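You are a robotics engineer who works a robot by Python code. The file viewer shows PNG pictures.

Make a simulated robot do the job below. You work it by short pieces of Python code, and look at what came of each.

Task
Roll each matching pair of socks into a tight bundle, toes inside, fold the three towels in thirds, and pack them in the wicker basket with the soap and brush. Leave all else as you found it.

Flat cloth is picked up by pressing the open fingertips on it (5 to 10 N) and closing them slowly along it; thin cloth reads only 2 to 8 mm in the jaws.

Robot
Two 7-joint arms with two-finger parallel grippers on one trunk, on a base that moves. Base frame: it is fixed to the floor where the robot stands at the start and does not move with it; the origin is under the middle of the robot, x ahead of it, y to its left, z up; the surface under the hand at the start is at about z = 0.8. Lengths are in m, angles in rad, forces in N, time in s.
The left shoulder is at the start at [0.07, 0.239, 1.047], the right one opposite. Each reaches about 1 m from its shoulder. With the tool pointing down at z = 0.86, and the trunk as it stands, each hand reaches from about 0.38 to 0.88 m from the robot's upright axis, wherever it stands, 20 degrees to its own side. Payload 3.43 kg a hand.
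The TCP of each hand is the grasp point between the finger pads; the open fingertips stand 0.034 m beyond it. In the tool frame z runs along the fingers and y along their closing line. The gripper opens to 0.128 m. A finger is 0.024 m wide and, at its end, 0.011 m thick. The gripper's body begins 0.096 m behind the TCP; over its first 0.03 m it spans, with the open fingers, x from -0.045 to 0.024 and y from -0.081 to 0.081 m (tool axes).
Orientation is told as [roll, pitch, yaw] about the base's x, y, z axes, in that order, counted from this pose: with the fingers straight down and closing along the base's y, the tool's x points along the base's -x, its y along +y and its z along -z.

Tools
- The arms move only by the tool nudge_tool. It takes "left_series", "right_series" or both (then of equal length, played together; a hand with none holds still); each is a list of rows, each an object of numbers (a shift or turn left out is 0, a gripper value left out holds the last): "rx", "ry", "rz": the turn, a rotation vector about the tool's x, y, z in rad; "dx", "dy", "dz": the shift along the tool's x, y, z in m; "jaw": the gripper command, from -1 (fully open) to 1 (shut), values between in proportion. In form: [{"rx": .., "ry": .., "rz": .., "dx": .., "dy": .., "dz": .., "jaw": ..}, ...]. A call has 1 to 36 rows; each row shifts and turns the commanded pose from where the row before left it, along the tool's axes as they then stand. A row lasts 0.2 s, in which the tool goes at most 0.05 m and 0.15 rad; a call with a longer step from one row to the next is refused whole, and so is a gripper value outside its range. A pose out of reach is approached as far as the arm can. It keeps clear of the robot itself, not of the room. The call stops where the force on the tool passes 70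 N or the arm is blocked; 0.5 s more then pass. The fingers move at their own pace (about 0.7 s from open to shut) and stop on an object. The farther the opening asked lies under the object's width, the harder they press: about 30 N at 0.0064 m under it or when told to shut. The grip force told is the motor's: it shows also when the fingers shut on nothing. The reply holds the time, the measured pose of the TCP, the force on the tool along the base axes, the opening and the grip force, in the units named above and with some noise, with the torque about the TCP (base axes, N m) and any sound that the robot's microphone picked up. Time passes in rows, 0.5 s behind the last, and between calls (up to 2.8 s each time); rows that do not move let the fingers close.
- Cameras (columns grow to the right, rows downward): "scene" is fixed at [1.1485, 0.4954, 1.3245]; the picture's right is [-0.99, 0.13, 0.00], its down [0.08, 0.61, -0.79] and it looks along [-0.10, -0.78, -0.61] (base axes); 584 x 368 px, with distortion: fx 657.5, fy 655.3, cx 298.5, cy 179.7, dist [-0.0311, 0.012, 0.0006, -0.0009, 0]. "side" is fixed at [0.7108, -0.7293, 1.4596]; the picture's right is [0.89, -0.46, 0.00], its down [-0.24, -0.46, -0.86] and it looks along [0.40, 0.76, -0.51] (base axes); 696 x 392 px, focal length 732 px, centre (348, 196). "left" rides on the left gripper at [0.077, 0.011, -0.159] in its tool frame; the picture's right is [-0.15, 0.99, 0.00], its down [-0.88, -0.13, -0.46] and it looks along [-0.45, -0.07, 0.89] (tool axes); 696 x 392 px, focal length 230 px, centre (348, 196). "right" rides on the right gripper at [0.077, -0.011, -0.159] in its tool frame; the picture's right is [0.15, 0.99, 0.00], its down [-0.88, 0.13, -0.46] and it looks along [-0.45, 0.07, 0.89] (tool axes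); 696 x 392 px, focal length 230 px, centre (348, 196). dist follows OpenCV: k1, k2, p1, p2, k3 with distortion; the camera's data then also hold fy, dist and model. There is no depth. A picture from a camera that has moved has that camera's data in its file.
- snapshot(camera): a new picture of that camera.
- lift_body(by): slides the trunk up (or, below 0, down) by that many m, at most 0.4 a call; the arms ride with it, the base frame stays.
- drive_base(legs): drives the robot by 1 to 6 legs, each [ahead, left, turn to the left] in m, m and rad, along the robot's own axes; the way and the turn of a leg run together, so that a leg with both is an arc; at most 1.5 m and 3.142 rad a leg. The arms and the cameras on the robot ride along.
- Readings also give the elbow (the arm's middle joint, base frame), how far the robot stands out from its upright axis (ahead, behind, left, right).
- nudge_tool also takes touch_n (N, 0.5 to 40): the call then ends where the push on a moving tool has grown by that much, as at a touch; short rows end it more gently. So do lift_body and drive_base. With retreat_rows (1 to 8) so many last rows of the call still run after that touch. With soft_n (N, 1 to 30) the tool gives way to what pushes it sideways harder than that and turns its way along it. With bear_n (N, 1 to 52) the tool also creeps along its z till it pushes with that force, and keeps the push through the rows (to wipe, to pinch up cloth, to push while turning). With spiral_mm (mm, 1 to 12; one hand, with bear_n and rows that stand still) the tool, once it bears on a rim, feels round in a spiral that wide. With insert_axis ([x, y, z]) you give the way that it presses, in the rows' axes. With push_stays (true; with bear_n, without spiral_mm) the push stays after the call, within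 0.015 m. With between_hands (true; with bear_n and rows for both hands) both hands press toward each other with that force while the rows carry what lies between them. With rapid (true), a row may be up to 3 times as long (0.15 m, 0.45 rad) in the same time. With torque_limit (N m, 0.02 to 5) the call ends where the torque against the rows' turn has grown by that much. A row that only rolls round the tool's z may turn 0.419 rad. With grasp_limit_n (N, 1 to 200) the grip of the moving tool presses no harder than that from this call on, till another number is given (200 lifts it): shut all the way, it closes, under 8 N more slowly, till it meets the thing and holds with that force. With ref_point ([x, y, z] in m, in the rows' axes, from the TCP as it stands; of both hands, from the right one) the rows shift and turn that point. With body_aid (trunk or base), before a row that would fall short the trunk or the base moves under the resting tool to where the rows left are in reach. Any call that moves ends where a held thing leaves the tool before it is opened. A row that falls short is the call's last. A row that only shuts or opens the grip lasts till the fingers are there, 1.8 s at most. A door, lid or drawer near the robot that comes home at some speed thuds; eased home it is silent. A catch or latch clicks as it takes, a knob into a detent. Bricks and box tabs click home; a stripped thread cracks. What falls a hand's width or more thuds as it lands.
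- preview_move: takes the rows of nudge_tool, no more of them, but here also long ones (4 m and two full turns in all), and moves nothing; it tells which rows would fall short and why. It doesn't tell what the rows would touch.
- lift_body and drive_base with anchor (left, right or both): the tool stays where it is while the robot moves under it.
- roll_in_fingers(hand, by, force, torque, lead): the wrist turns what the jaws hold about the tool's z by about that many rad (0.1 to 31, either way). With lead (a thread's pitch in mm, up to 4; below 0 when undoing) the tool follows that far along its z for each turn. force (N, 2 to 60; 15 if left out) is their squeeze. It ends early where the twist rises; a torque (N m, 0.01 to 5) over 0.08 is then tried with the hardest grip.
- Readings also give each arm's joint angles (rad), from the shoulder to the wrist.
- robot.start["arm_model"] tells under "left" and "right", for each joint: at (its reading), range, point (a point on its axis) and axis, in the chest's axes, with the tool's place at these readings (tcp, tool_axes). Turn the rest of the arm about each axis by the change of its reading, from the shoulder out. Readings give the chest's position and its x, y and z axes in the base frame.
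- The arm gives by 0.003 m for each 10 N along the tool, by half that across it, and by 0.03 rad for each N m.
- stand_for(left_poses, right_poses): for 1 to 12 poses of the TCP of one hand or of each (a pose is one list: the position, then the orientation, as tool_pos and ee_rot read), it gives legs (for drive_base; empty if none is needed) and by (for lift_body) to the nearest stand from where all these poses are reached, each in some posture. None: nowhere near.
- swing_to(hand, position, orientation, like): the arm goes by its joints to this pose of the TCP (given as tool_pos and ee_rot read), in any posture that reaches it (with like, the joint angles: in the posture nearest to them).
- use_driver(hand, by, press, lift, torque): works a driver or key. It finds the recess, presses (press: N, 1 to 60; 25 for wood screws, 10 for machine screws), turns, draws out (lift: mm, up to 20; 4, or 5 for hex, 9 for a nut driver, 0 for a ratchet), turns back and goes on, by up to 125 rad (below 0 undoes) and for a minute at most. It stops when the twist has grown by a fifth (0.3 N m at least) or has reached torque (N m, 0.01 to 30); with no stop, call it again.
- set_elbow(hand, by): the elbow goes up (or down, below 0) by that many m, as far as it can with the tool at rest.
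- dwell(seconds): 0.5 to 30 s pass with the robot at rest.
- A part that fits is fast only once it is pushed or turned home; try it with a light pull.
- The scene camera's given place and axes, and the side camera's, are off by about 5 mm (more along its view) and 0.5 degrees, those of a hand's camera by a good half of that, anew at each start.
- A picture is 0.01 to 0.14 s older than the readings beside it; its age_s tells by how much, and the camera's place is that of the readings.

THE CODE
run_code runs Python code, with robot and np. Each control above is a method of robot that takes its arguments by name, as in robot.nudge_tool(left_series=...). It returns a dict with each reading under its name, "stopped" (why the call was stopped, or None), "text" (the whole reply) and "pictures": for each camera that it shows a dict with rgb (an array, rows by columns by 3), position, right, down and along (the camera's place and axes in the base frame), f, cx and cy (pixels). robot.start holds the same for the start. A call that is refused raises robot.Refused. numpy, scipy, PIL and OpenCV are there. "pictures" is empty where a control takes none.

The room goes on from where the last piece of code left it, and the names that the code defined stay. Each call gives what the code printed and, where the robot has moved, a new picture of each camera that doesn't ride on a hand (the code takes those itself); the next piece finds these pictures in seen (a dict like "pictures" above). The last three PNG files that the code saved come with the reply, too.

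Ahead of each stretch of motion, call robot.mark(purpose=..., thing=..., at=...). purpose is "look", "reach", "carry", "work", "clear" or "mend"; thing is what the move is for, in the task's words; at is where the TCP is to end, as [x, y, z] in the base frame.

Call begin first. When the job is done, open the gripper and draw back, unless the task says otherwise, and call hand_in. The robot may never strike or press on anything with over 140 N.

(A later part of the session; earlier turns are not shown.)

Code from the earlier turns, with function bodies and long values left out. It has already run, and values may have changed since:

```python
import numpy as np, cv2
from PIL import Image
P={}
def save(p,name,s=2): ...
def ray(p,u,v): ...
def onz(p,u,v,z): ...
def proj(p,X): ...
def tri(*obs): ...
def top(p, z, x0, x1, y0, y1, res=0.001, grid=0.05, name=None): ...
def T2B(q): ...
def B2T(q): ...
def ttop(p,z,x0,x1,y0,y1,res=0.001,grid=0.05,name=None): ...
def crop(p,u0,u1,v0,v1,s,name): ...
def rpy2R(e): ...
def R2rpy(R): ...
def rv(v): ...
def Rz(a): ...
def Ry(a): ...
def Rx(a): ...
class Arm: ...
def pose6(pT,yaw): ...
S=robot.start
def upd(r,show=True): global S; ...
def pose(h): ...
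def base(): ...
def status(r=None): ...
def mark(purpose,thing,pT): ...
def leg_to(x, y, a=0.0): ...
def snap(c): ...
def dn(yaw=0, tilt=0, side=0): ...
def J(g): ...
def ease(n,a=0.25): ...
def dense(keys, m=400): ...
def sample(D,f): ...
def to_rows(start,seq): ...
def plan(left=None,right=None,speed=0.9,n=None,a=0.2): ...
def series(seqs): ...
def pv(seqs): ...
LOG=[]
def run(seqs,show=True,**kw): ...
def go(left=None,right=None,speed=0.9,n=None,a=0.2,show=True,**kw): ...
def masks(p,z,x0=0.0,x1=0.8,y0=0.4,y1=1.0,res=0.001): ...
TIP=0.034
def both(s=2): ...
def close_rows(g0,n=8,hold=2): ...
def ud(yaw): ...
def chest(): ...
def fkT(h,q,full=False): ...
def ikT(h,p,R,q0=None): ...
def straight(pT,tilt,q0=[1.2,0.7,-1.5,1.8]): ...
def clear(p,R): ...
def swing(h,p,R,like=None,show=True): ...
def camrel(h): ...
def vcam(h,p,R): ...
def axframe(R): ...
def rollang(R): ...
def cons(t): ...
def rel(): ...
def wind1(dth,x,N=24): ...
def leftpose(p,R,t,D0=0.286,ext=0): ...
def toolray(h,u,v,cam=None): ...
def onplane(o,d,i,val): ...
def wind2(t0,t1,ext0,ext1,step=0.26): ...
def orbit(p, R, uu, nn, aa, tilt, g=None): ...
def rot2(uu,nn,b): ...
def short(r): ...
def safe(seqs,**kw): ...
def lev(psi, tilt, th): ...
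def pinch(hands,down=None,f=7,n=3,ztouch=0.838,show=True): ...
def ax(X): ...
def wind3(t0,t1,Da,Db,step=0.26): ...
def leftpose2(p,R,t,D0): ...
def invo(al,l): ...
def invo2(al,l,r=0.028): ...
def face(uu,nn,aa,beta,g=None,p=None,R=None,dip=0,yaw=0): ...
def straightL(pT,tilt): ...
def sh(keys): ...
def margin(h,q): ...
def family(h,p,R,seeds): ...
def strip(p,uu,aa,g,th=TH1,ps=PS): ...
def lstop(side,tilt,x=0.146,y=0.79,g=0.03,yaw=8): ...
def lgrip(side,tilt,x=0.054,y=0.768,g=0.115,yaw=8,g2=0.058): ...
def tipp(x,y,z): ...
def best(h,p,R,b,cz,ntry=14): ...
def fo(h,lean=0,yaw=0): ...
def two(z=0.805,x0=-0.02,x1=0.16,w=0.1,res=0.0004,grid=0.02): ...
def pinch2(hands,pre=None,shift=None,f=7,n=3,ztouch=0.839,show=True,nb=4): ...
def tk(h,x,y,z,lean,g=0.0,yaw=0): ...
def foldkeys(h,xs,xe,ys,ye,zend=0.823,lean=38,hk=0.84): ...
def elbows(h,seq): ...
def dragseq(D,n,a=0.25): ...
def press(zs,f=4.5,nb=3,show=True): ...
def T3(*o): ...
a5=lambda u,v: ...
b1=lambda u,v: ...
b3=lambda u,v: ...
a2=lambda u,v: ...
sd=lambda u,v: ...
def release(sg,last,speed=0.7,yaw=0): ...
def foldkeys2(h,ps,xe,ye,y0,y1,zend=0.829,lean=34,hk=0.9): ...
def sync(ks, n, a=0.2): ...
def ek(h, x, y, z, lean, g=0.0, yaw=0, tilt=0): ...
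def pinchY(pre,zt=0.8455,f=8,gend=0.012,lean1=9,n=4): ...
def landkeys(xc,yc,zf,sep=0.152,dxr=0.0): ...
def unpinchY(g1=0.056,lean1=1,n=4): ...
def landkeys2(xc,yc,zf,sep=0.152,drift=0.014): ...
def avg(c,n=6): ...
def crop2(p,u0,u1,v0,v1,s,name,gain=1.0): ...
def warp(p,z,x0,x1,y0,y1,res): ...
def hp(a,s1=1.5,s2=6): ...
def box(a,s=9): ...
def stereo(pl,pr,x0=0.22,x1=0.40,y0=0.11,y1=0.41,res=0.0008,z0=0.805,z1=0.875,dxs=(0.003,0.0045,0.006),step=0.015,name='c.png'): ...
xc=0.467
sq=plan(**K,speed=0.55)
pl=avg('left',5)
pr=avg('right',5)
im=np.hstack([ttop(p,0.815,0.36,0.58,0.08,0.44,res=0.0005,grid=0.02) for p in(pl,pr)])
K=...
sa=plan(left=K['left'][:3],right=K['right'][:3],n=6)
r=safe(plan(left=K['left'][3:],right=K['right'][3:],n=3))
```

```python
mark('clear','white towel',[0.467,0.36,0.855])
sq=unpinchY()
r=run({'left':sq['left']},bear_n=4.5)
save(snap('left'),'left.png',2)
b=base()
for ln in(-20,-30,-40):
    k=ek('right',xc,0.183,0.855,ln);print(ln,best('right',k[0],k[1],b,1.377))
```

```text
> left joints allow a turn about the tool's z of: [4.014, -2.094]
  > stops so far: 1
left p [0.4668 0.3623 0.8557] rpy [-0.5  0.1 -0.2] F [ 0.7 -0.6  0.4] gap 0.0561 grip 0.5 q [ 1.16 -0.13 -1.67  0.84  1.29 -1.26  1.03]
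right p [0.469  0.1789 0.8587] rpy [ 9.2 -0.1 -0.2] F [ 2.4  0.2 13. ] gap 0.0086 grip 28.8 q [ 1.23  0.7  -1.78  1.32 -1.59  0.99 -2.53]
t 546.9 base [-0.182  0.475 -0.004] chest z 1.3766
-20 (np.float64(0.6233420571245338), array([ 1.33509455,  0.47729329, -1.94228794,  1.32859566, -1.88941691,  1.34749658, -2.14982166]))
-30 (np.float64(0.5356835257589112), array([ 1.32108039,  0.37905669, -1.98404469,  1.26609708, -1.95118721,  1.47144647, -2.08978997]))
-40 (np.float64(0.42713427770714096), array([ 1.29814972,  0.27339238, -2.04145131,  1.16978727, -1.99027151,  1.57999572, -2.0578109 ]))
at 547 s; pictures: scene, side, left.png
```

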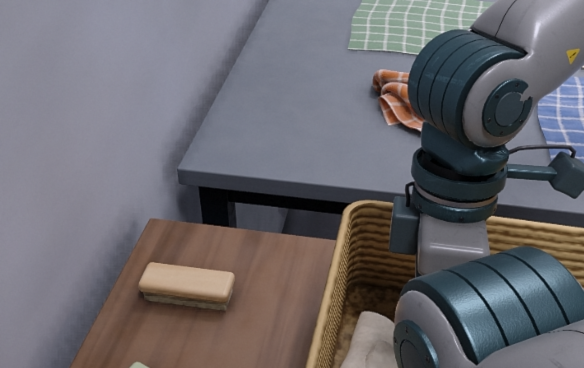

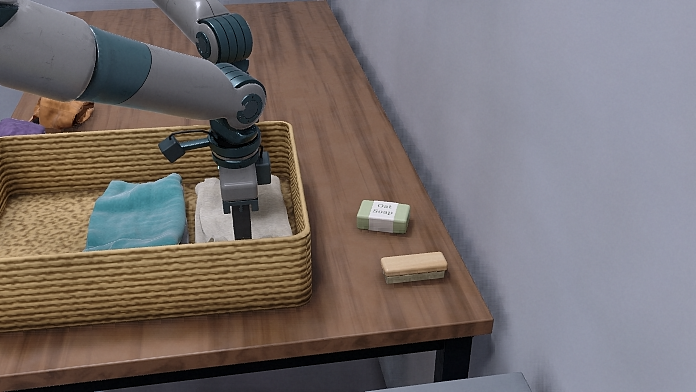

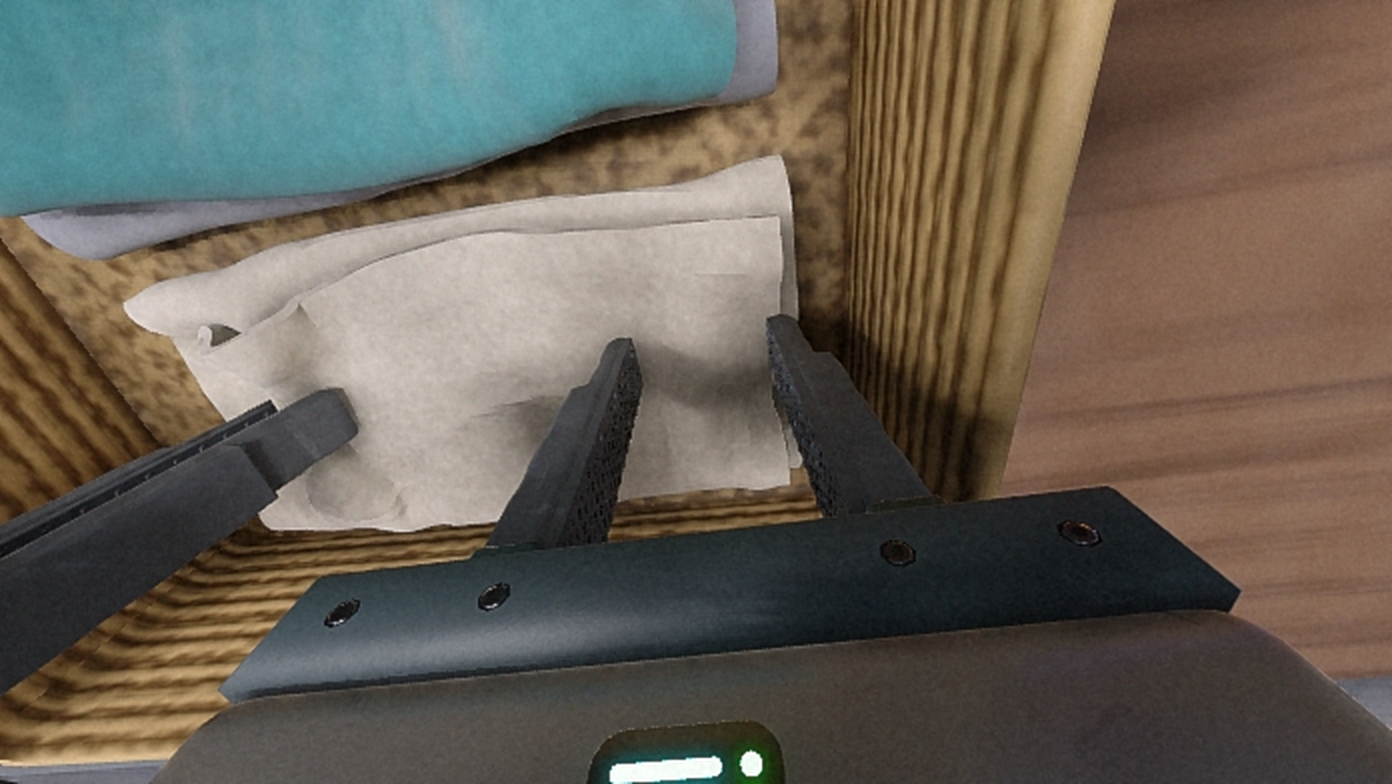

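```python
mark('clear','white towel',[0.44,0.62,1.02])
r=safe(plan(left=[ek('left',xc,0.363,0.88,1,0.056),ek('left',0.46,0.40,0.96,2,0.06),ek('left',0.44,0.62,0.99,2,0.07)],speed=0.9),show=False)
mark('mend','white towel',[xc,0.2,0.885])
r=safe(plan(right=[ek('right',xc,0.187,0.848,3),ek('right',xc,0.188,0.858,-14),ek('right',xc,0.187,0.856,-32)],speed=0.8))
pr=avg('right',4);crop2(pr,230,470,70,270,5,'a.png',1.1);save(snap('right'),'right.png',2);snap('scene');crop2(P['scene'],330,530,250,368,6,'b.png')
```

```text
preview 11 rows: every row is in reach
preview 8 rows: every row is in reach
  > right joints allow a turn about the tool's z of: [5.411, -0.873]
  > stops so far: 1
left p [0.4404 0.6211 1.0238] rpy [-1.9  0.2  0.2] F [ 0.3 -0.1 -0.8] gap 0.07 grip 0.1 q [ 1.36  0.57 -1.57  1.68  1.4  -1.45  1.13]
right p [0.4651 0.2052 0.8778] rpy [-32.3   0.6  -0.1] F [ 0.3  0.8 -1. ] gap 0.0079 grip 27.0 q [ 1.35  0.35 -2.05  1.29 -1.92  1.48 -2.03]
t 553.0 base [-0.182  0.475 -0.004] chest z 1.3768
at 553 s; pictures: scene, side, a.png, right.png, b.png
```

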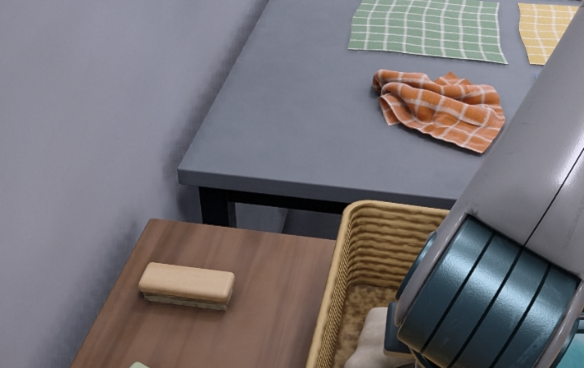

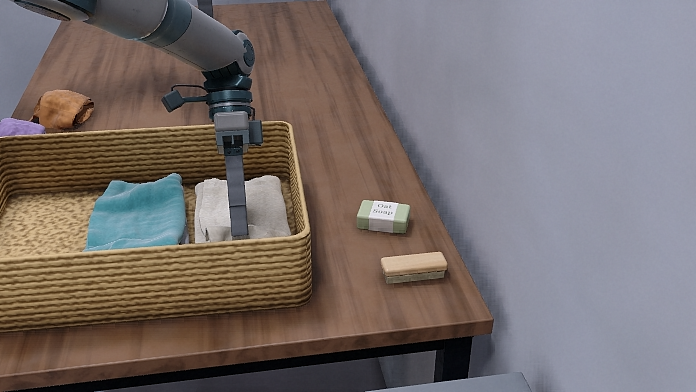

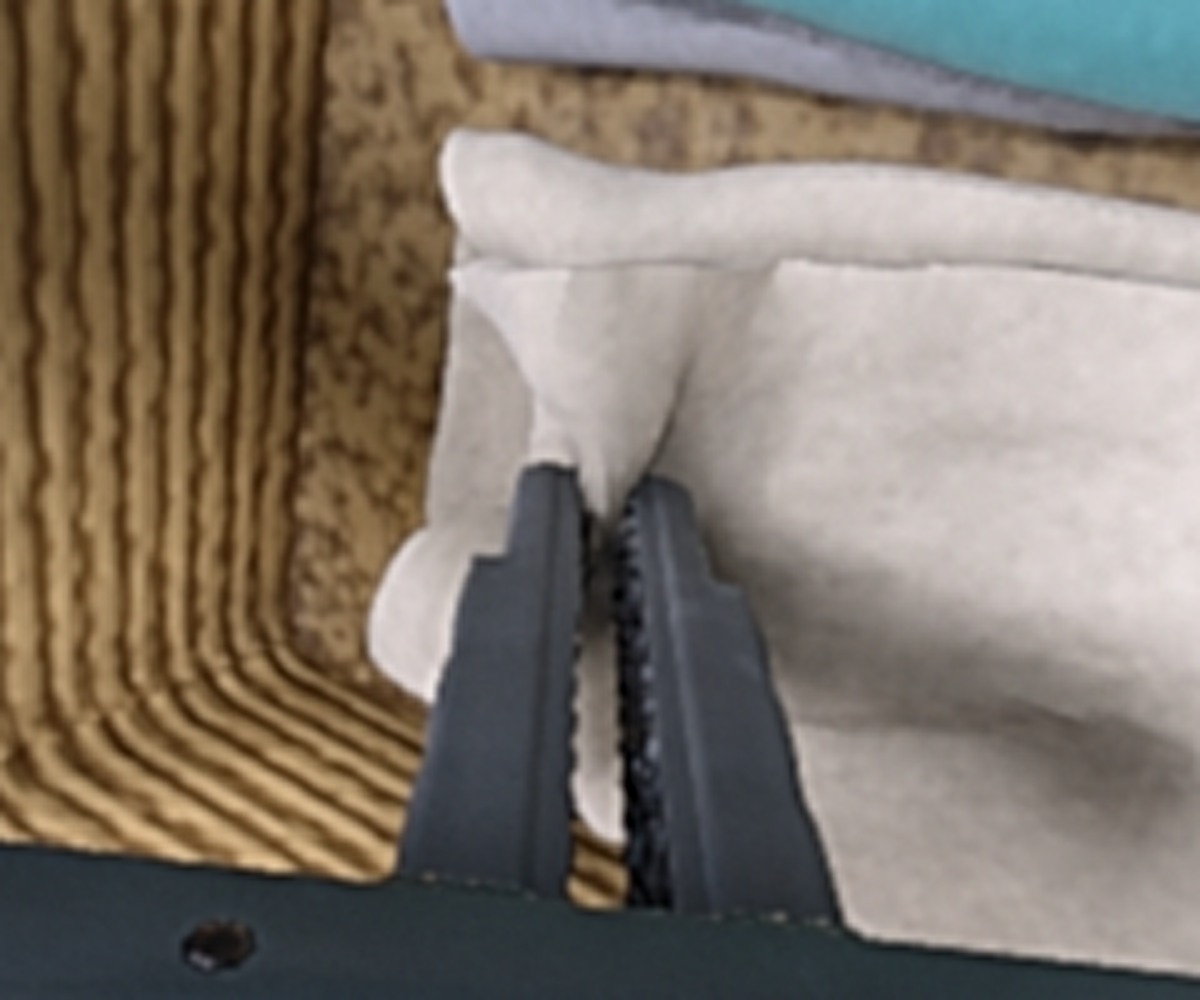

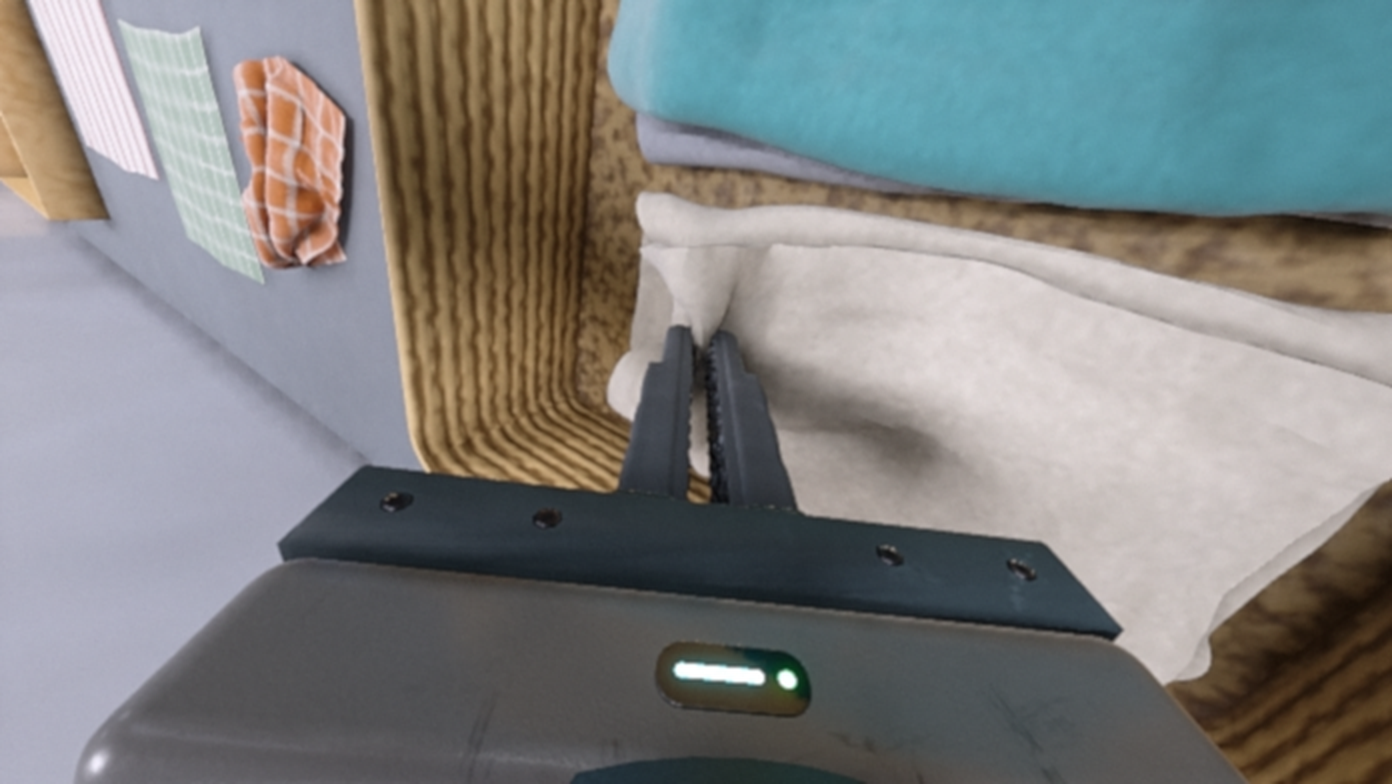

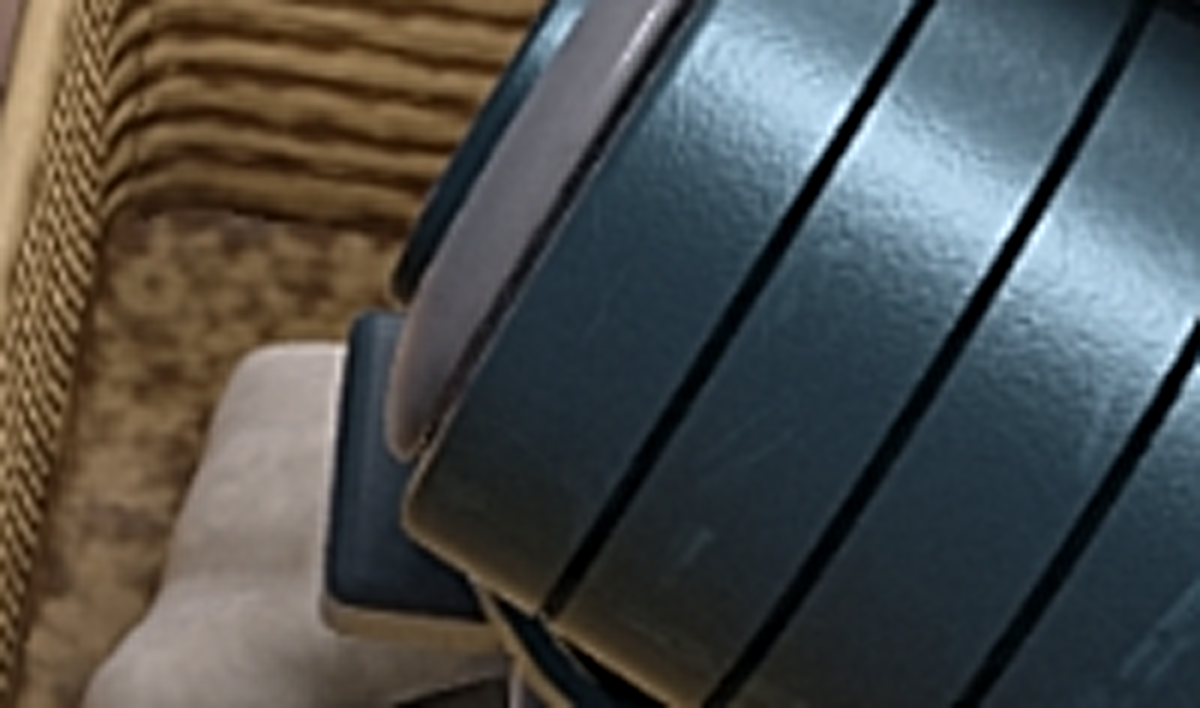

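```python
mark('mend','white towel',[xc,0.19,0.855])
r=safe(plan(right=[ek('right',xc,0.192,0.839,-32),ek('right',xc,0.197,0.829,-29),ek('right',xc,0.196,0.824,-12),ek('right',xc,0.19,0.8225,4)],speed=0.7))
save(snap('right'),'right.png',2)
```

```text
preview 8 rows: every row is in reach
  > right joints allow a turn about the tool's z of: [5.411, -0.524]
  > stops so far: 1
left p [0.4402 0.6205 1.0239] rpy [-1.8  0.2  0.2] F [ 0.  -0.1 -1.1] gap 0.07 grip 0.1 q [ 1.36  0.57 -1.57  1.68  1.4  -1.45  1.12]
right p [0.4664 0.1868 0.857 ] rpy [ 3.9 -0.4  0.2] F [0.5 1.4 3.4] gap 0.0075 grip 25.4 q [ 1.25  0.67 -1.82  1.35 -1.69  1.03 -2.41]
t 554.9 base [-0.182  0.475 -0.004] chest z 1.3768
at 555 s; pictures: scene, side, right.png
```

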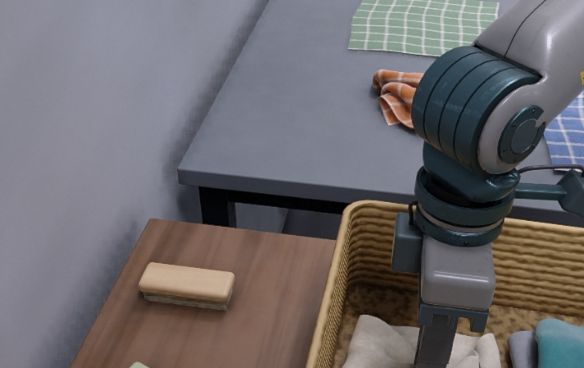

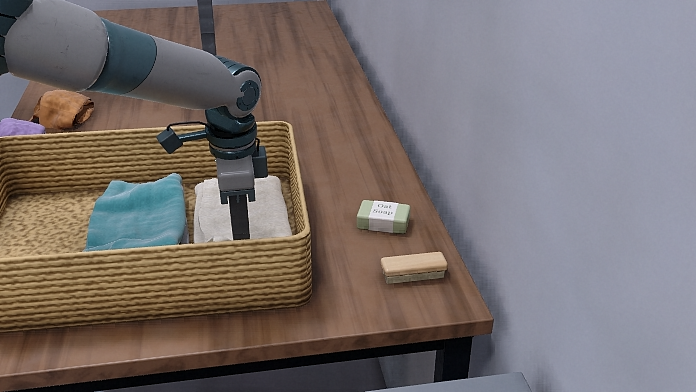

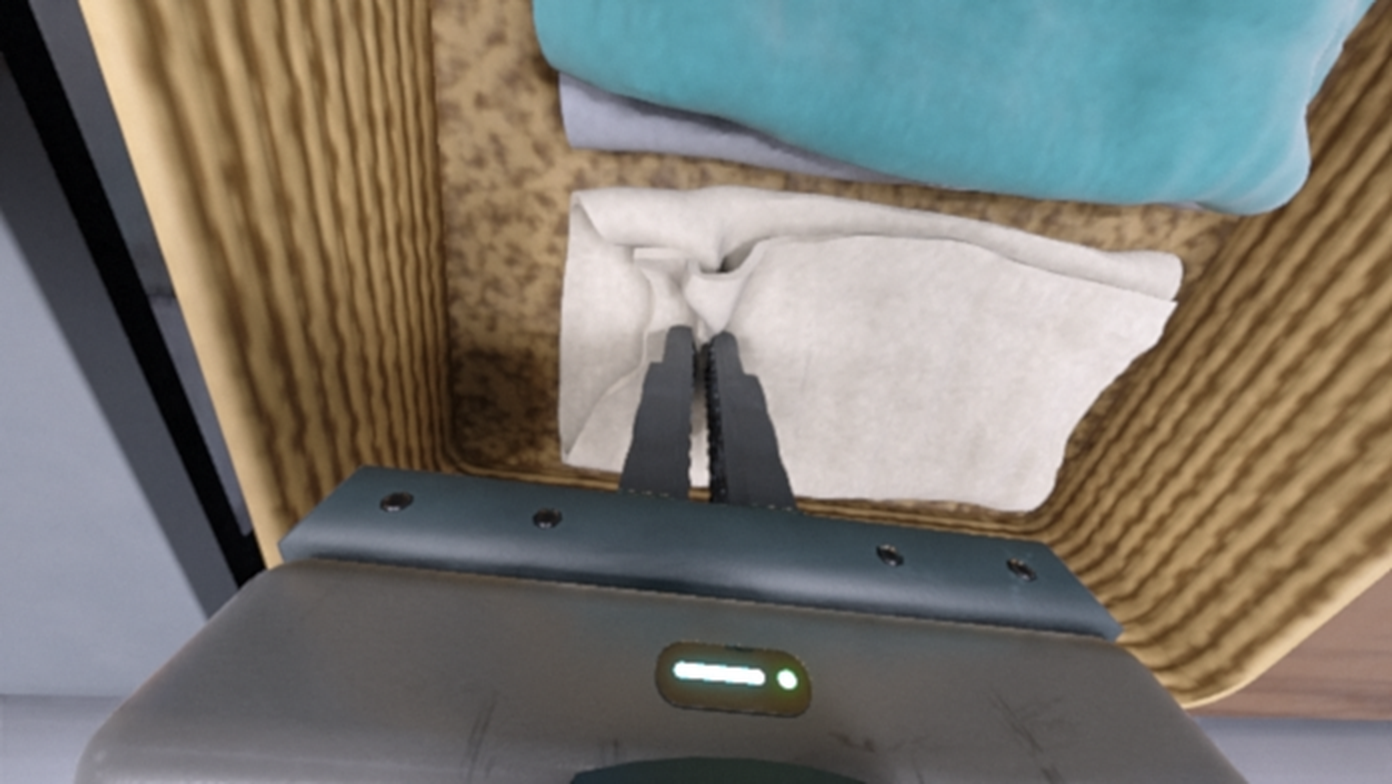

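```python
mark('clear','white towel',[xc,0.165,0.856])
sq=unpinchY(g1=0.056,lean1=1.5,n=5)
r=run({'right':sq['right']})
save(snap('right'),'r0.png',2)
p,R=pose('right')
mark('clear','white towel',[0.47,0.17,1.0])
r=safe(plan(right=[ek('right',xc,p[1],0.86,1.5,0.056),ek('right',0.47,0.17,0.965,1,0.06)],speed=0.8))
save(snap('right'),'right.png',2)
im=np.hstack([ttop(P[h],0.825,0.2,0.58,0.08,0.44,res=0.0006,grid=0.02) for h in('right',)]);Image.fromarray(im).save('top.png')
```

```text
> right joints allow a turn about the tool's z of: [5.411, -0.524]
  > stops so far: 1
left p [0.4403 0.6205 1.0239] rpy [-1.8  0.2  0.2] F [ 0.3  0.2 -0.8] gap 0.07 grip 0.0 q [ 1.36  0.57 -1.57  1.68  1.4  -1.45  1.13]
right p [0.4665 0.1643 0.8566] rpy [ 1.5 -0.4  0.2] F [-0.6  1.4  1.1] gap 0.0559 grip 0.0 q [ 1.26  0.68 -1.83  1.35 -1.71  1.05 -2.42]
t 556.5 base [-0.182  0.475 -0.004] chest z 1.3768
preview 5 rows: every row is in reach
  > right joints allow a turn about the tool's z of: [5.411, -0.524]
  > stops so far: 1
left p [0.4404 0.6205 1.0238] rpy [-1.8  0.2  0.2] F [ 0.3  0.3 -0.7] gap 0.07 grip 0.1 q [ 1.36  0.57 -1.57  1.68  1.4  -1.45  1.12]
right p [0.4706 0.1689 0.9984] rpy [0.9 0.  0.1] F [-0.  -0.3  0.9] gap 0.059 grip 0.0 q [ 1.48  0.76 -1.8   1.54 -1.63  1.26 -2.35]
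t 558.0 base [-0.182  0.475 -0.004] chest z 1.3767
at 558 s; pictures: scene, side, r0.png, right.png, top.png
```

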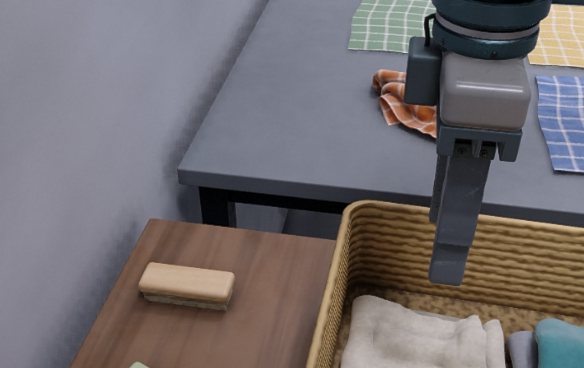

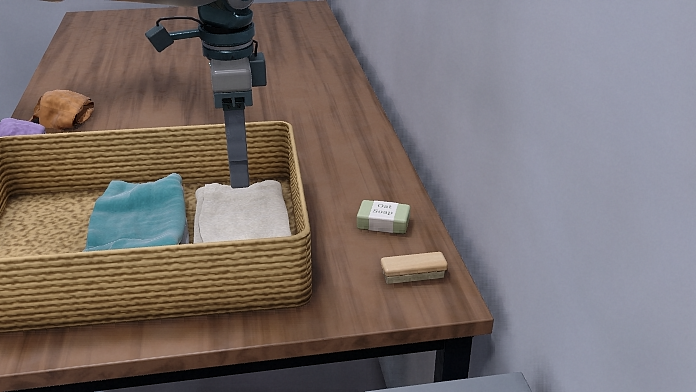

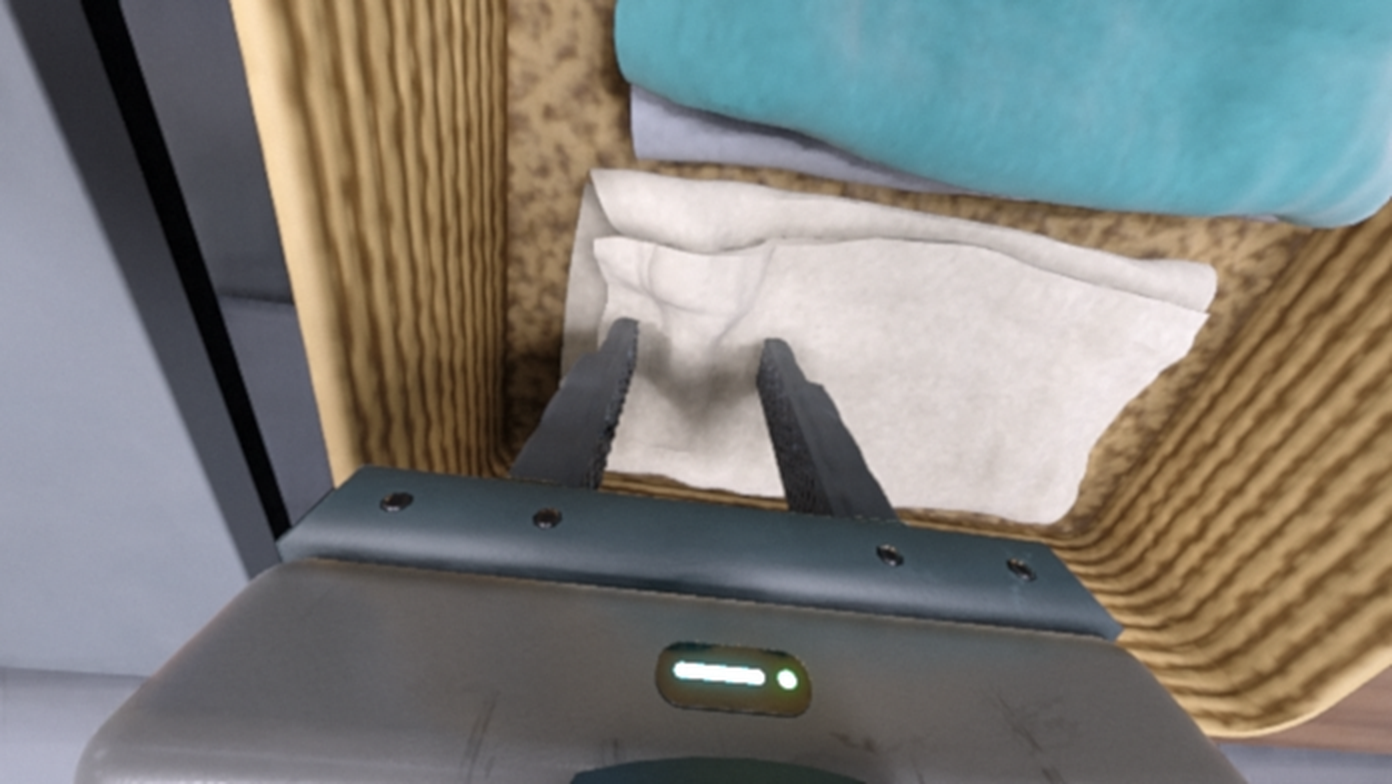

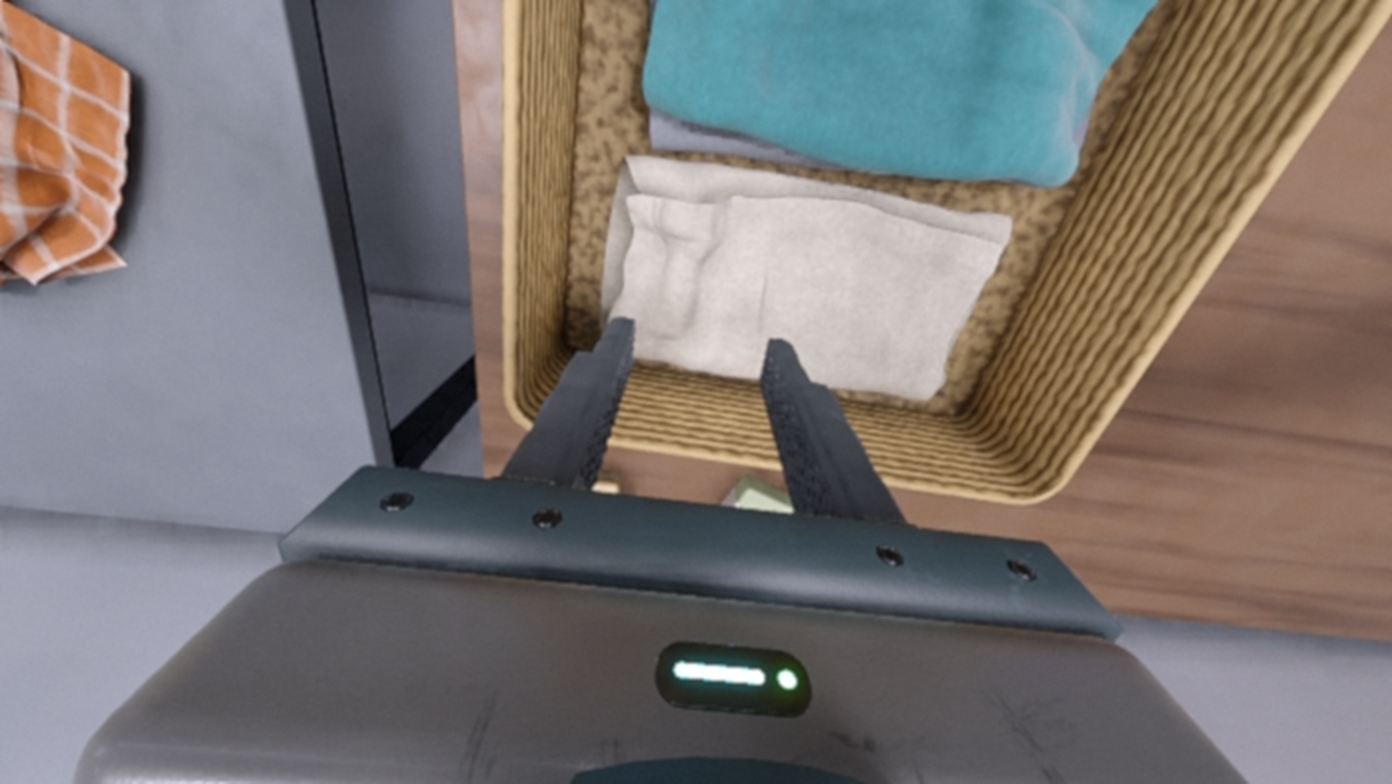

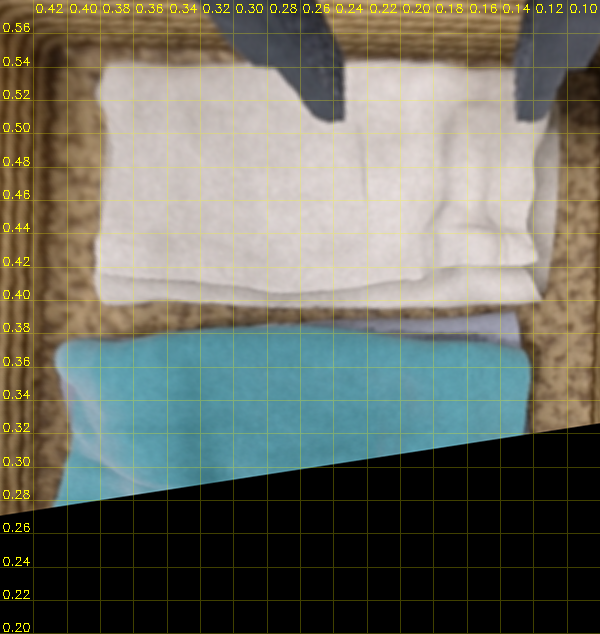

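```python
ps=avg('side',4);pc=avg('scene',4);pl=avg('left',4)
crop2(ps,340,460,190,295,9,'a.png');crop2(pc,120,250,250,368,8,'b.png');save(pl,'left.png',2)
```

```text
at 558 s; pictures: a.png, b.png, left.png
```

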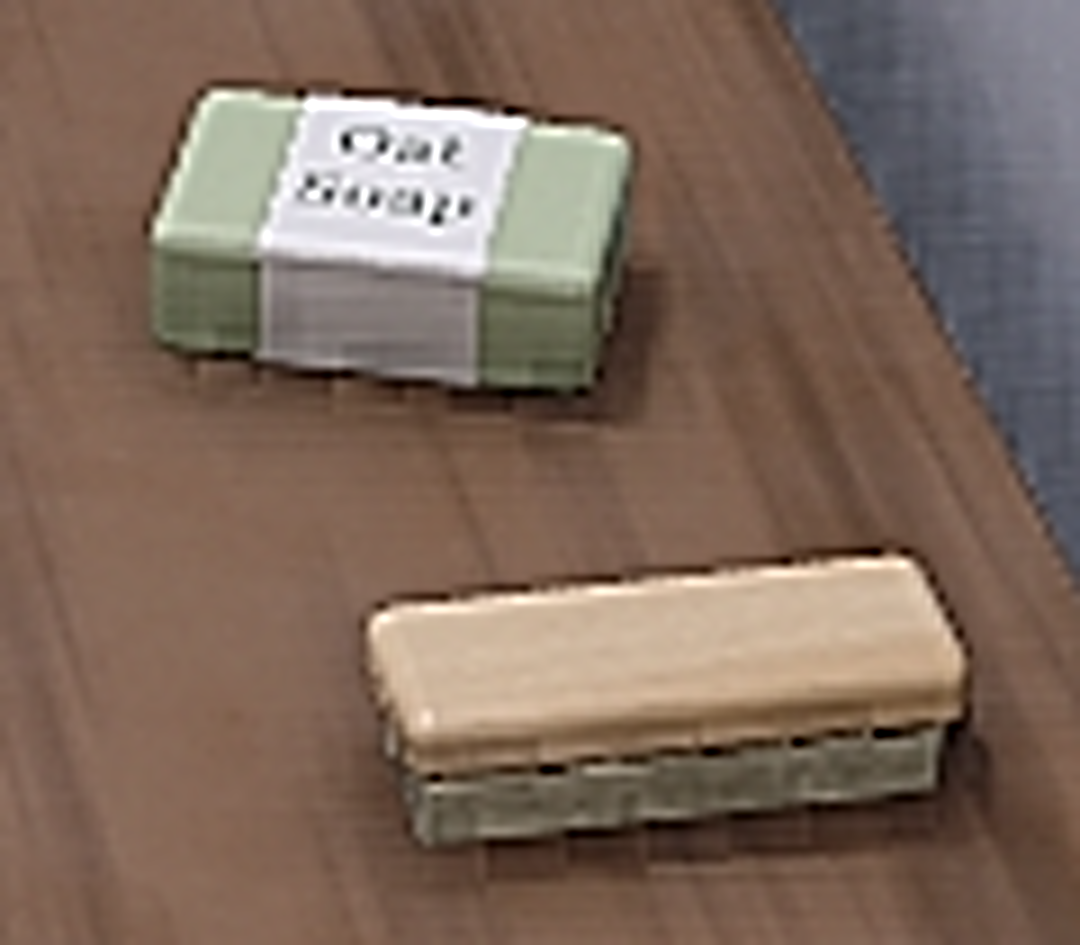

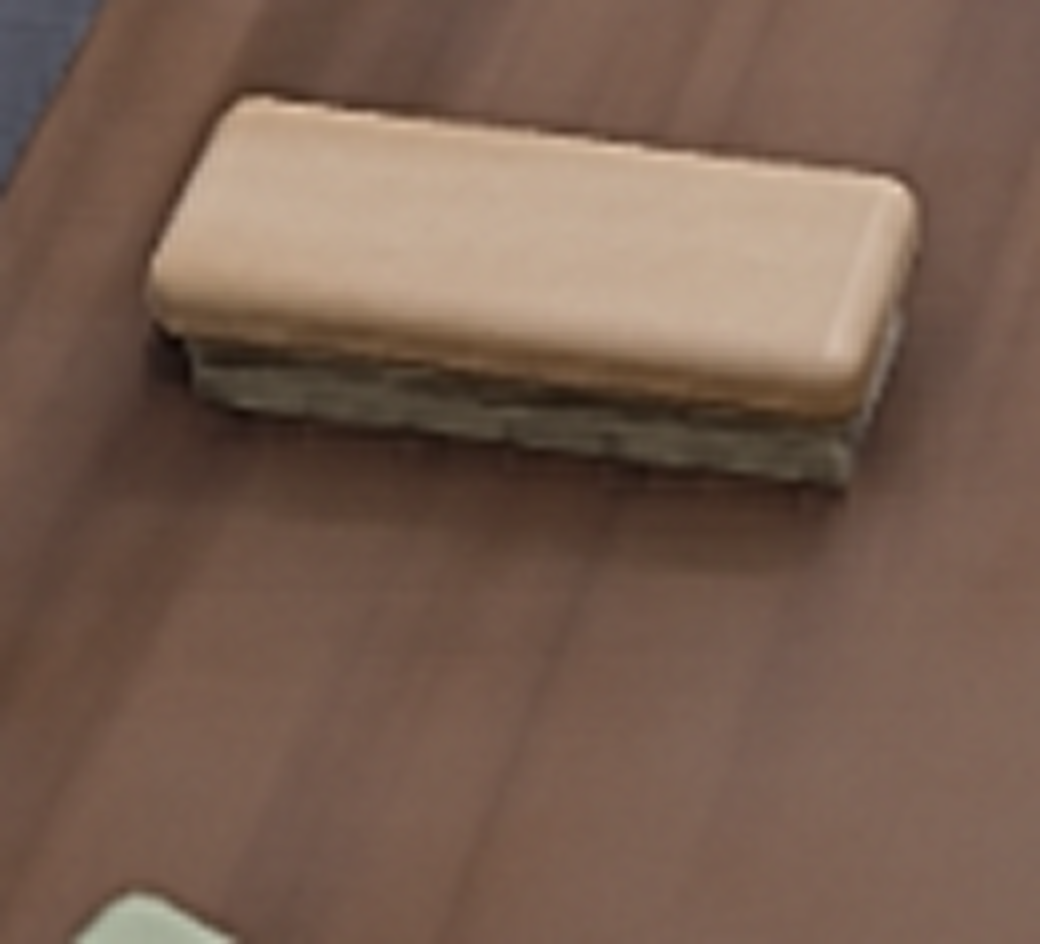

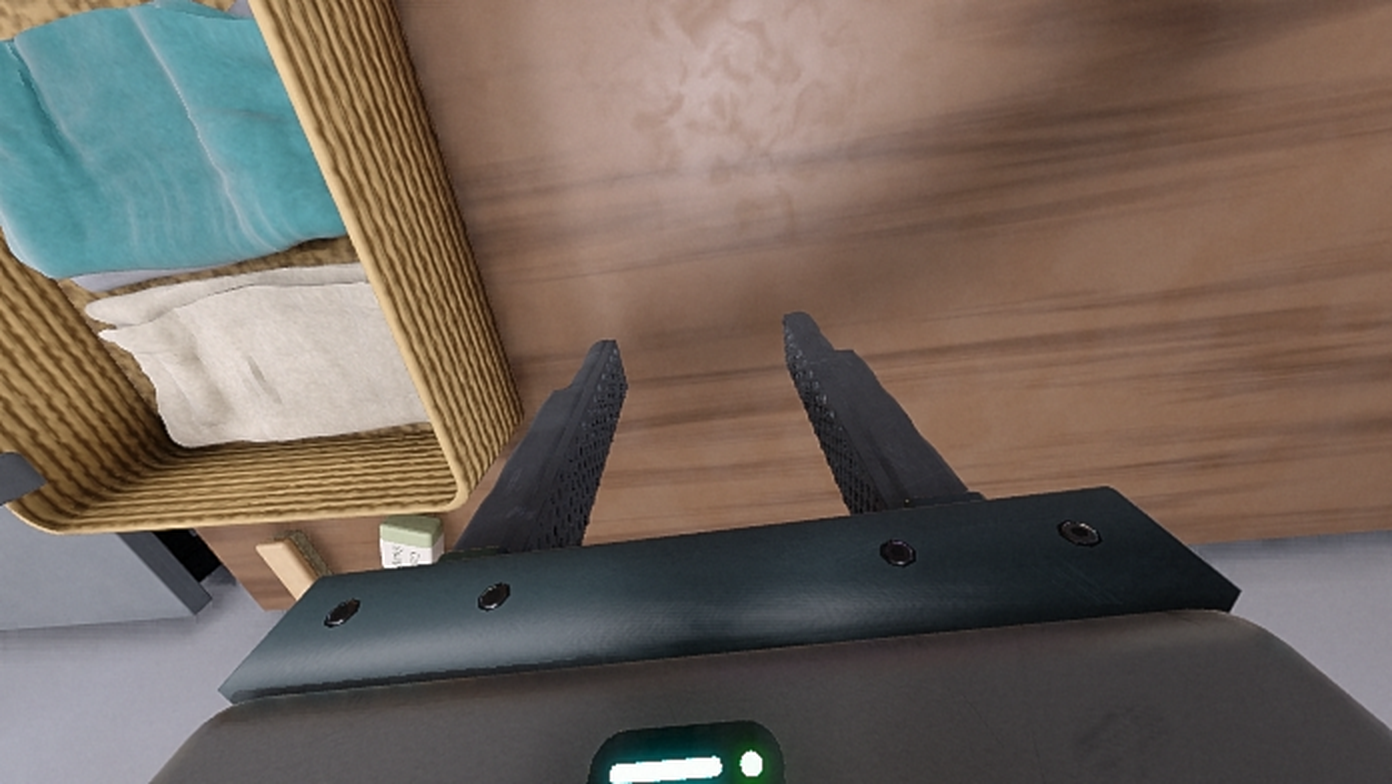

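```python
def sd(u,v): return (340+u/9-0.44,190+v/9-0.44)
def sc(u,v): return (120+u/8-0.44,250+v/8-0.44)
# brush top corners
for a,b_ in[((365,615),(865,385)),((410,740),(922,185)),((968,675),(240,100)),((912,555),(145,295))]:
    print('brush',T3((ps,*sd(*a)),(pc,*sc(*b_))))
for z in(0.826,0.83):
    c=np.array([B2T(onz(ps,*sd(*a),z)) for a in[(150,243),(600,288),(636,132),(205,88)]]);print('soap',z,c.round(3),c.mean(0).round(3))
print('soap bottom',[B2T(onz(ps,*sd(*a),0.80)).round(3) for a in[(155,352),(595,392)]])
print('soap corner',T3((ps,*sd(600,288)),(pc,*sc(140,888))))
print(T3((ps,*sd(150,243)),(pl,381/2,524/2)),T3((ps,*sd(205,88)),(pl,434/2,533/2)))
```

```text
brush (array([0.666, 0.134, 0.822]), [0.1, 0.1])
brush (array([0.667, 0.099, 0.823]), [0.6, 0.8])
brush (array([0.76 , 0.1  , 0.823]), [0.7, 1.0])
brush (array([0.761, 0.135, 0.822]), [0.5, 0.7])
soap 0.826 [[0.651 0.247 0.826]
 [0.727 0.218 0.826]
 [0.747 0.269 0.826]
 [0.671 0.298 0.826]] [0.699 0.258 0.826]
soap 0.83 [[0.65  0.241 0.83 ]
 [0.725 0.212 0.83 ]
 [0.745 0.262 0.83 ]
 [0.67  0.291 0.83 ]] [0.698 0.252 0.83 ]
soap bottom [array([0.653, 0.251, 0.8  ]), array([0.729, 0.224, 0.8  ])]
soap corner (array([0.729, 0.223, 0.823]), [0.1, 0.1])
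(array([0.654, 0.249, 0.826]), [1.1, 1.1]) (array([0.673, 0.3  , 0.826]), [0.8, 0.7])
at 558 s; pictures: none, as the robot has not moved
```

```python
print({k:v for k,v in S.items() if k not in('pictures','text') and 'arm_model' not in k})
def tipk(x,y,z,R,g=None): return (np.array([x,y,z])-TIP*R[:,2],R,g)
for bb in([-0.182,0.475,0],[-0.182,0.475,0.3],[-0.182,0.475,0.5],[-0.15,0.44,0],[-0.15,0.44,0.3]):
  for cz in(1.377,1.25,1.15):
    row=[]
    for t in(0,10,20,30):
        a=tipk(0.693,0.262,0.808,dn(-21,t));c=tipk(0.705,0.117,0.81,dn(0,t))
        row.append('%5.2f/%5.2f'%(best('right',a[0],a[1],bb,cz,5)[0],best('right',c[0],c[1],bb,cz,5)[0]))
    print(bb,cz,row)
```

```text
{'stopped': None, 'clock': 558.0, 'left_tool_pos': [1.0902, 0.569, 1.0238], 'left_ee_rot': [-0.031, 0.004, -0.297], 'left_force': [0.4, 0.2, -0.7], 'left_ft_torque': [-0.03, 0.05, 0.01], 'left_finger_gap': 0.07, 'left_grip_force': 0.1, 'left_joint angles': [1.365, 0.574, -1.571, 1.682, 1.398, -1.449, 1.124], 'left_elbow': [1.007, 0.904, 1.3], 'right_tool_pos': [0.9855, 0.1287, 0.9984], 'right_ee_rot': [0.016, 0.0, -0.298], 'right_force': [-0.1, -0.3, 0.9], 'right_ft_torque': [0.06, -0.01, -0.02], 'right_finger_gap': 0.059, 'right_grip_force': 0.0, 'right_joint angles': [1.477, 0.763, -1.801, 1.545, -1.628, 1.26, -2.351], 'right_elbow': [0.681, 0.003, 1.338], 'trunk travel left (down, up)': [-0.857, 0.083], 'robot x, y, heading': [0.4521, 0.614, -0.304], 'stands out': [0.71, 0.3, 0.51, 0.59], 'chest position': [0.4597, 0.61, 1.3767], 'chest axes': [[0.9538, -0.3005, -0.0046], [0.3005, 0.9538, 0.0003], [0.0043, -0.0017, 1.0]], "left joints allow a turn about the tool's z of": [4.014, -1.92], "right joints allow a turn about the tool's z of": [5.411, -0.524], 'left_mean force': [0.18, 2.31, 12.78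], 'right_mean force': [-0.27, 0.29, 5.07], 'left hand out of reach, approached as far as the arm can': 'row 2 (row 2: joint 4, 7 at its end (1 is at the shoulder); short by 0.005 m and 0.0 rad)', 'stops so far': 1, 'stopped in leg 1': "the robot was blocked (the scanner: something stands in an arm's way); the commanded pose is now the measured one"}
[-0.182, 0.475, 0] 1.377 ['-1.00/-1.00', '-1.00/-1.00', '-1.00/-1.00', ' 0.31/-1.00']
[-0.182, 0.475, 0] 1.25 ['-1.00/-1.00', '-1.00/-1.00', ' 0.57/-1.00', ' 0.69/ 0.33']
[-0.182, 0.475, 0] 1.15 ['-1.00/-1.00', '-1.00/-1.00', ' 0.66/ 0.11', ' 0.58/ 0.39']
[-0.182, 0.475, 0.3] 1.377 ['-1.00/-1.00', ' 0.40/-1.00', ' 0.79/ 0.09', ' 0.62/ 0.49']
[-0.182, 0.475, 0.3] 1.25 [' 0.40/-1.00', ' 0.81/ 0.05', ' 0.81/ 0.31', ' 0.66/ 0.59']
[-0.182, 0.475, 0.3] 1.15 [' 0.59/-1.00', ' 0.67/ 0.13', ' 0.72/ 0.34', ' 0.69/ 0.55']
[-0.182, 0.475, 0.5] 1.377 [' 0.32/-1.00', ' 0.81/-1.00', ' 0.78/ 0.22', ' 0.57/ 0.71']
[-0.182, 0.475, 0.5] 1.25 [' 0.67/-1.00', ' 0.72/ 0.16', ' 0.86/ 0.39', ' 0.38/ 0.65']
[-0.182, 0.475, 0.5] 1.15 [' 0.63/-1.00', ' 0.68/ 0.20', ' 0.76/ 0.39', ' 0.40/ 0.44']
[-0.15, 0.44, 0] 1.377 ['-1.00/-1.00', '-1.00/-1.00', ' 0.28/-1.00', ' 0.55/ 0.45']
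[-0.15, 0.44, 0] 1.25 ['-1.00/-1.00', ' 0.45/-1.00', ' 0.65/ 0.30', ' 0.66/ 0.57']
[-0.15, 0.44, 0] 1.15 ['-1.00/-1.00', ' 0.59/ 0.09', ' 0.70/ 0.35', ' 0.75/ 0.60']
[-0.15, 0.44, 0.3] 1.377 ['-1.00/-1.00', ' 0.74/ 0.11', ' 0.77/ 0.44', ' 0.44/ 0.54']
[-0.15, 0.44, 0.3] 1.25 [' 0.72/ 0.05', ' 0.80/ 0.30', ' 0.72/ 0.52', ' 0.59/ 0.74']
[-0.15, 0.44, 0.3] 1.15 [' 0.63/ 0.14', ' 0.61/ 0.33', ' 0.71/ 0.53', ' 0.71/ 0.65']
at 558 s; pictures: none, as the robot has not moved
```

```python
seenb=[]
for l in LOG:
    if 'robot x, y, heading' in l:
        x,y,a=l['robot x, y, heading'];t=B2T([x,y,0]);v=(round(float(t[0]),2),round(float(t[1]),2),round(a+0.3,2),round(l['chest position'][2],1))
        if v not in seenb: seenb.append(v)
print(seenb)
print(robot.start.get('stands out'))
for bb in([-0.19,0.44,0.35],[-0.19,0.44,0.5],[-0.18,0.43,0.35],[-0.18,0.43,0.45]):
  for cz in(1.377,1.3):
    row=[]
    for t in(12,16,20):
        a=tipk(0.695,0.262,0.808,dn(-21,t));c=tipk(0.705,0.117,0.81,dn(0,t));d=tipk(0.47,0.30,0.835,dn(0,t));e=tipk(0.47,0.2,0.835,dn(0,t))
        row.append('/'.join('%4.2f'%best('right',k[0],k[1],bb,cz,5)[0] for k in(a,c,d,e)))
    print(bb,cz,row)
```

```text
[(-0.25, 0.7, 0.0, 1.2), (-0.49, 0.76, -0.0, 1.2), (-0.17, 0.68, -0.01, 1.2), (-0.56, 1.04, 0.0, 1.2), (-0.25, 1.05, 0.01, 1.4), (-0.25, 1.0, 0.0, 1.4), (-0.15, 1.0, 0.01, 1.4), (-0.18, 0.47, -0.0, 1.4)]
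[0.69, 0.3, 0.58, 0.57]
[-0.19, 0.44, 0.35] 1.377 ['0.51/-1.00/0.69/0.56', '0.66/0.07/0.57/0.59', '0.78/0.21/0.45/0.45']
[-0.19, 0.44, 0.35] 1.3 ['0.80/0.12/0.55/0.61', '0.80/0.25/0.57/0.56', '0.66/0.36/0.53/0.52']
[-0.19, 0.44, 0.5] 1.377 ['0.79/0.06/0.65/0.59', '0.81/0.20/0.52/0.53', '0.64/0.32/0.39/0.40']
[-0.19, 0.44, 0.5] 1.3 ['0.53/0.22/0.52/0.53', '0.85/0.31/0.48/0.48', '0.87/0.43/0.43/0.44']
[-0.18, 0.43, 0.35] 1.377 ['0.61/0.03/0.61/0.68', '0.74/0.18/0.52/0.56', '0.52/0.31/0.45/0.43']
[-0.18, 0.43, 0.35] 1.3 ['0.71/0.21/0.39/0.58', '0.64/0.32/0.47/0.33', '0.80/0.44/0.50/0.48']
[-0.18, 0.43, 0.45] 1.377 ['0.79/0.13/0.61/0.64', '0.52/0.24/0.52/0.52', '0.78/0.39/0.40/0.39']
[-0.18, 0.43, 0.45] 1.3 ['0.91/0.27/0.53/0.52', '0.70/0.37/0.48/0.47', '0.73/0.47/0.44/0.43']
at 558 s; pictures: none, as the robot has not moved
```

```python
mark('reach','soap',[0.69,0.264,0.84])
r=upd(robot.drive_base(legs=[leg_to(-0.19,0.435,0.47)]),True)
print(r['stopped'])
Rs=dn(-21,14)
if not r['stopped']:
    r=safe(plan(right=[tipk(0.66,0.30,0.955,dn(-12,12),0.08),tipk(0.692,0.263,0.89,Rs,0.085)],speed=0.85))
    pr=avg('right',3);save(pr,'right.png',2)
    im=ttop(pr,0.825,0.6,0.8,0.06,0.36,res=0.0004,grid=0.02);Image.fromarray(im).save('top.png')
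```

```text
> stops so far: 1
left p [0.2966 0.8489 1.0236] rpy [-1.8  0.2 27.6] F [ 0.1  0.4 -0.8] gap 0.07 grip 0.0 q [ 1.36  0.57 -1.57  1.68  1.4  -1.45  1.12]
right p [0.5306 0.4616 0.9982] rpy [ 0.9  0.  27.5] F [-0.5  0.2  0.9] gap 0.059 grip 0.1 q [ 1.48  0.76 -1.8   1.54 -1.63  1.26 -2.35]
t 559.9 base [-0.186  0.433  0.474] chest z 1.3767
None
preview 10 rows: every row is in reach
  > right joints allow a turn about the tool's z of: [5.061, -1.047]
  > stops so far: 1
left p [0.2964 0.8485 1.0239] rpy [-1.8  0.2 27.5] F [ 0.3  0.4 -0.8] gap 0.07 grip 0.0 q [ 1.37  0.57 -1.57  1.68  1.4  -1.45  1.13]
right p [0.6834 0.2663 0.924 ] rpy [  0.  -14.1 -21.1] F [-0.4  0.3  0.9] gap 0.0829 grip 0.1 q [ 1.34  0.89 -1.81  1.15 -1.8   1.03 -1.9 ]
t 563.2 base [-0.186  0.433  0.472] chest z 1.3759
at 563 s; pictures: scene, side, right.png, top.png
```

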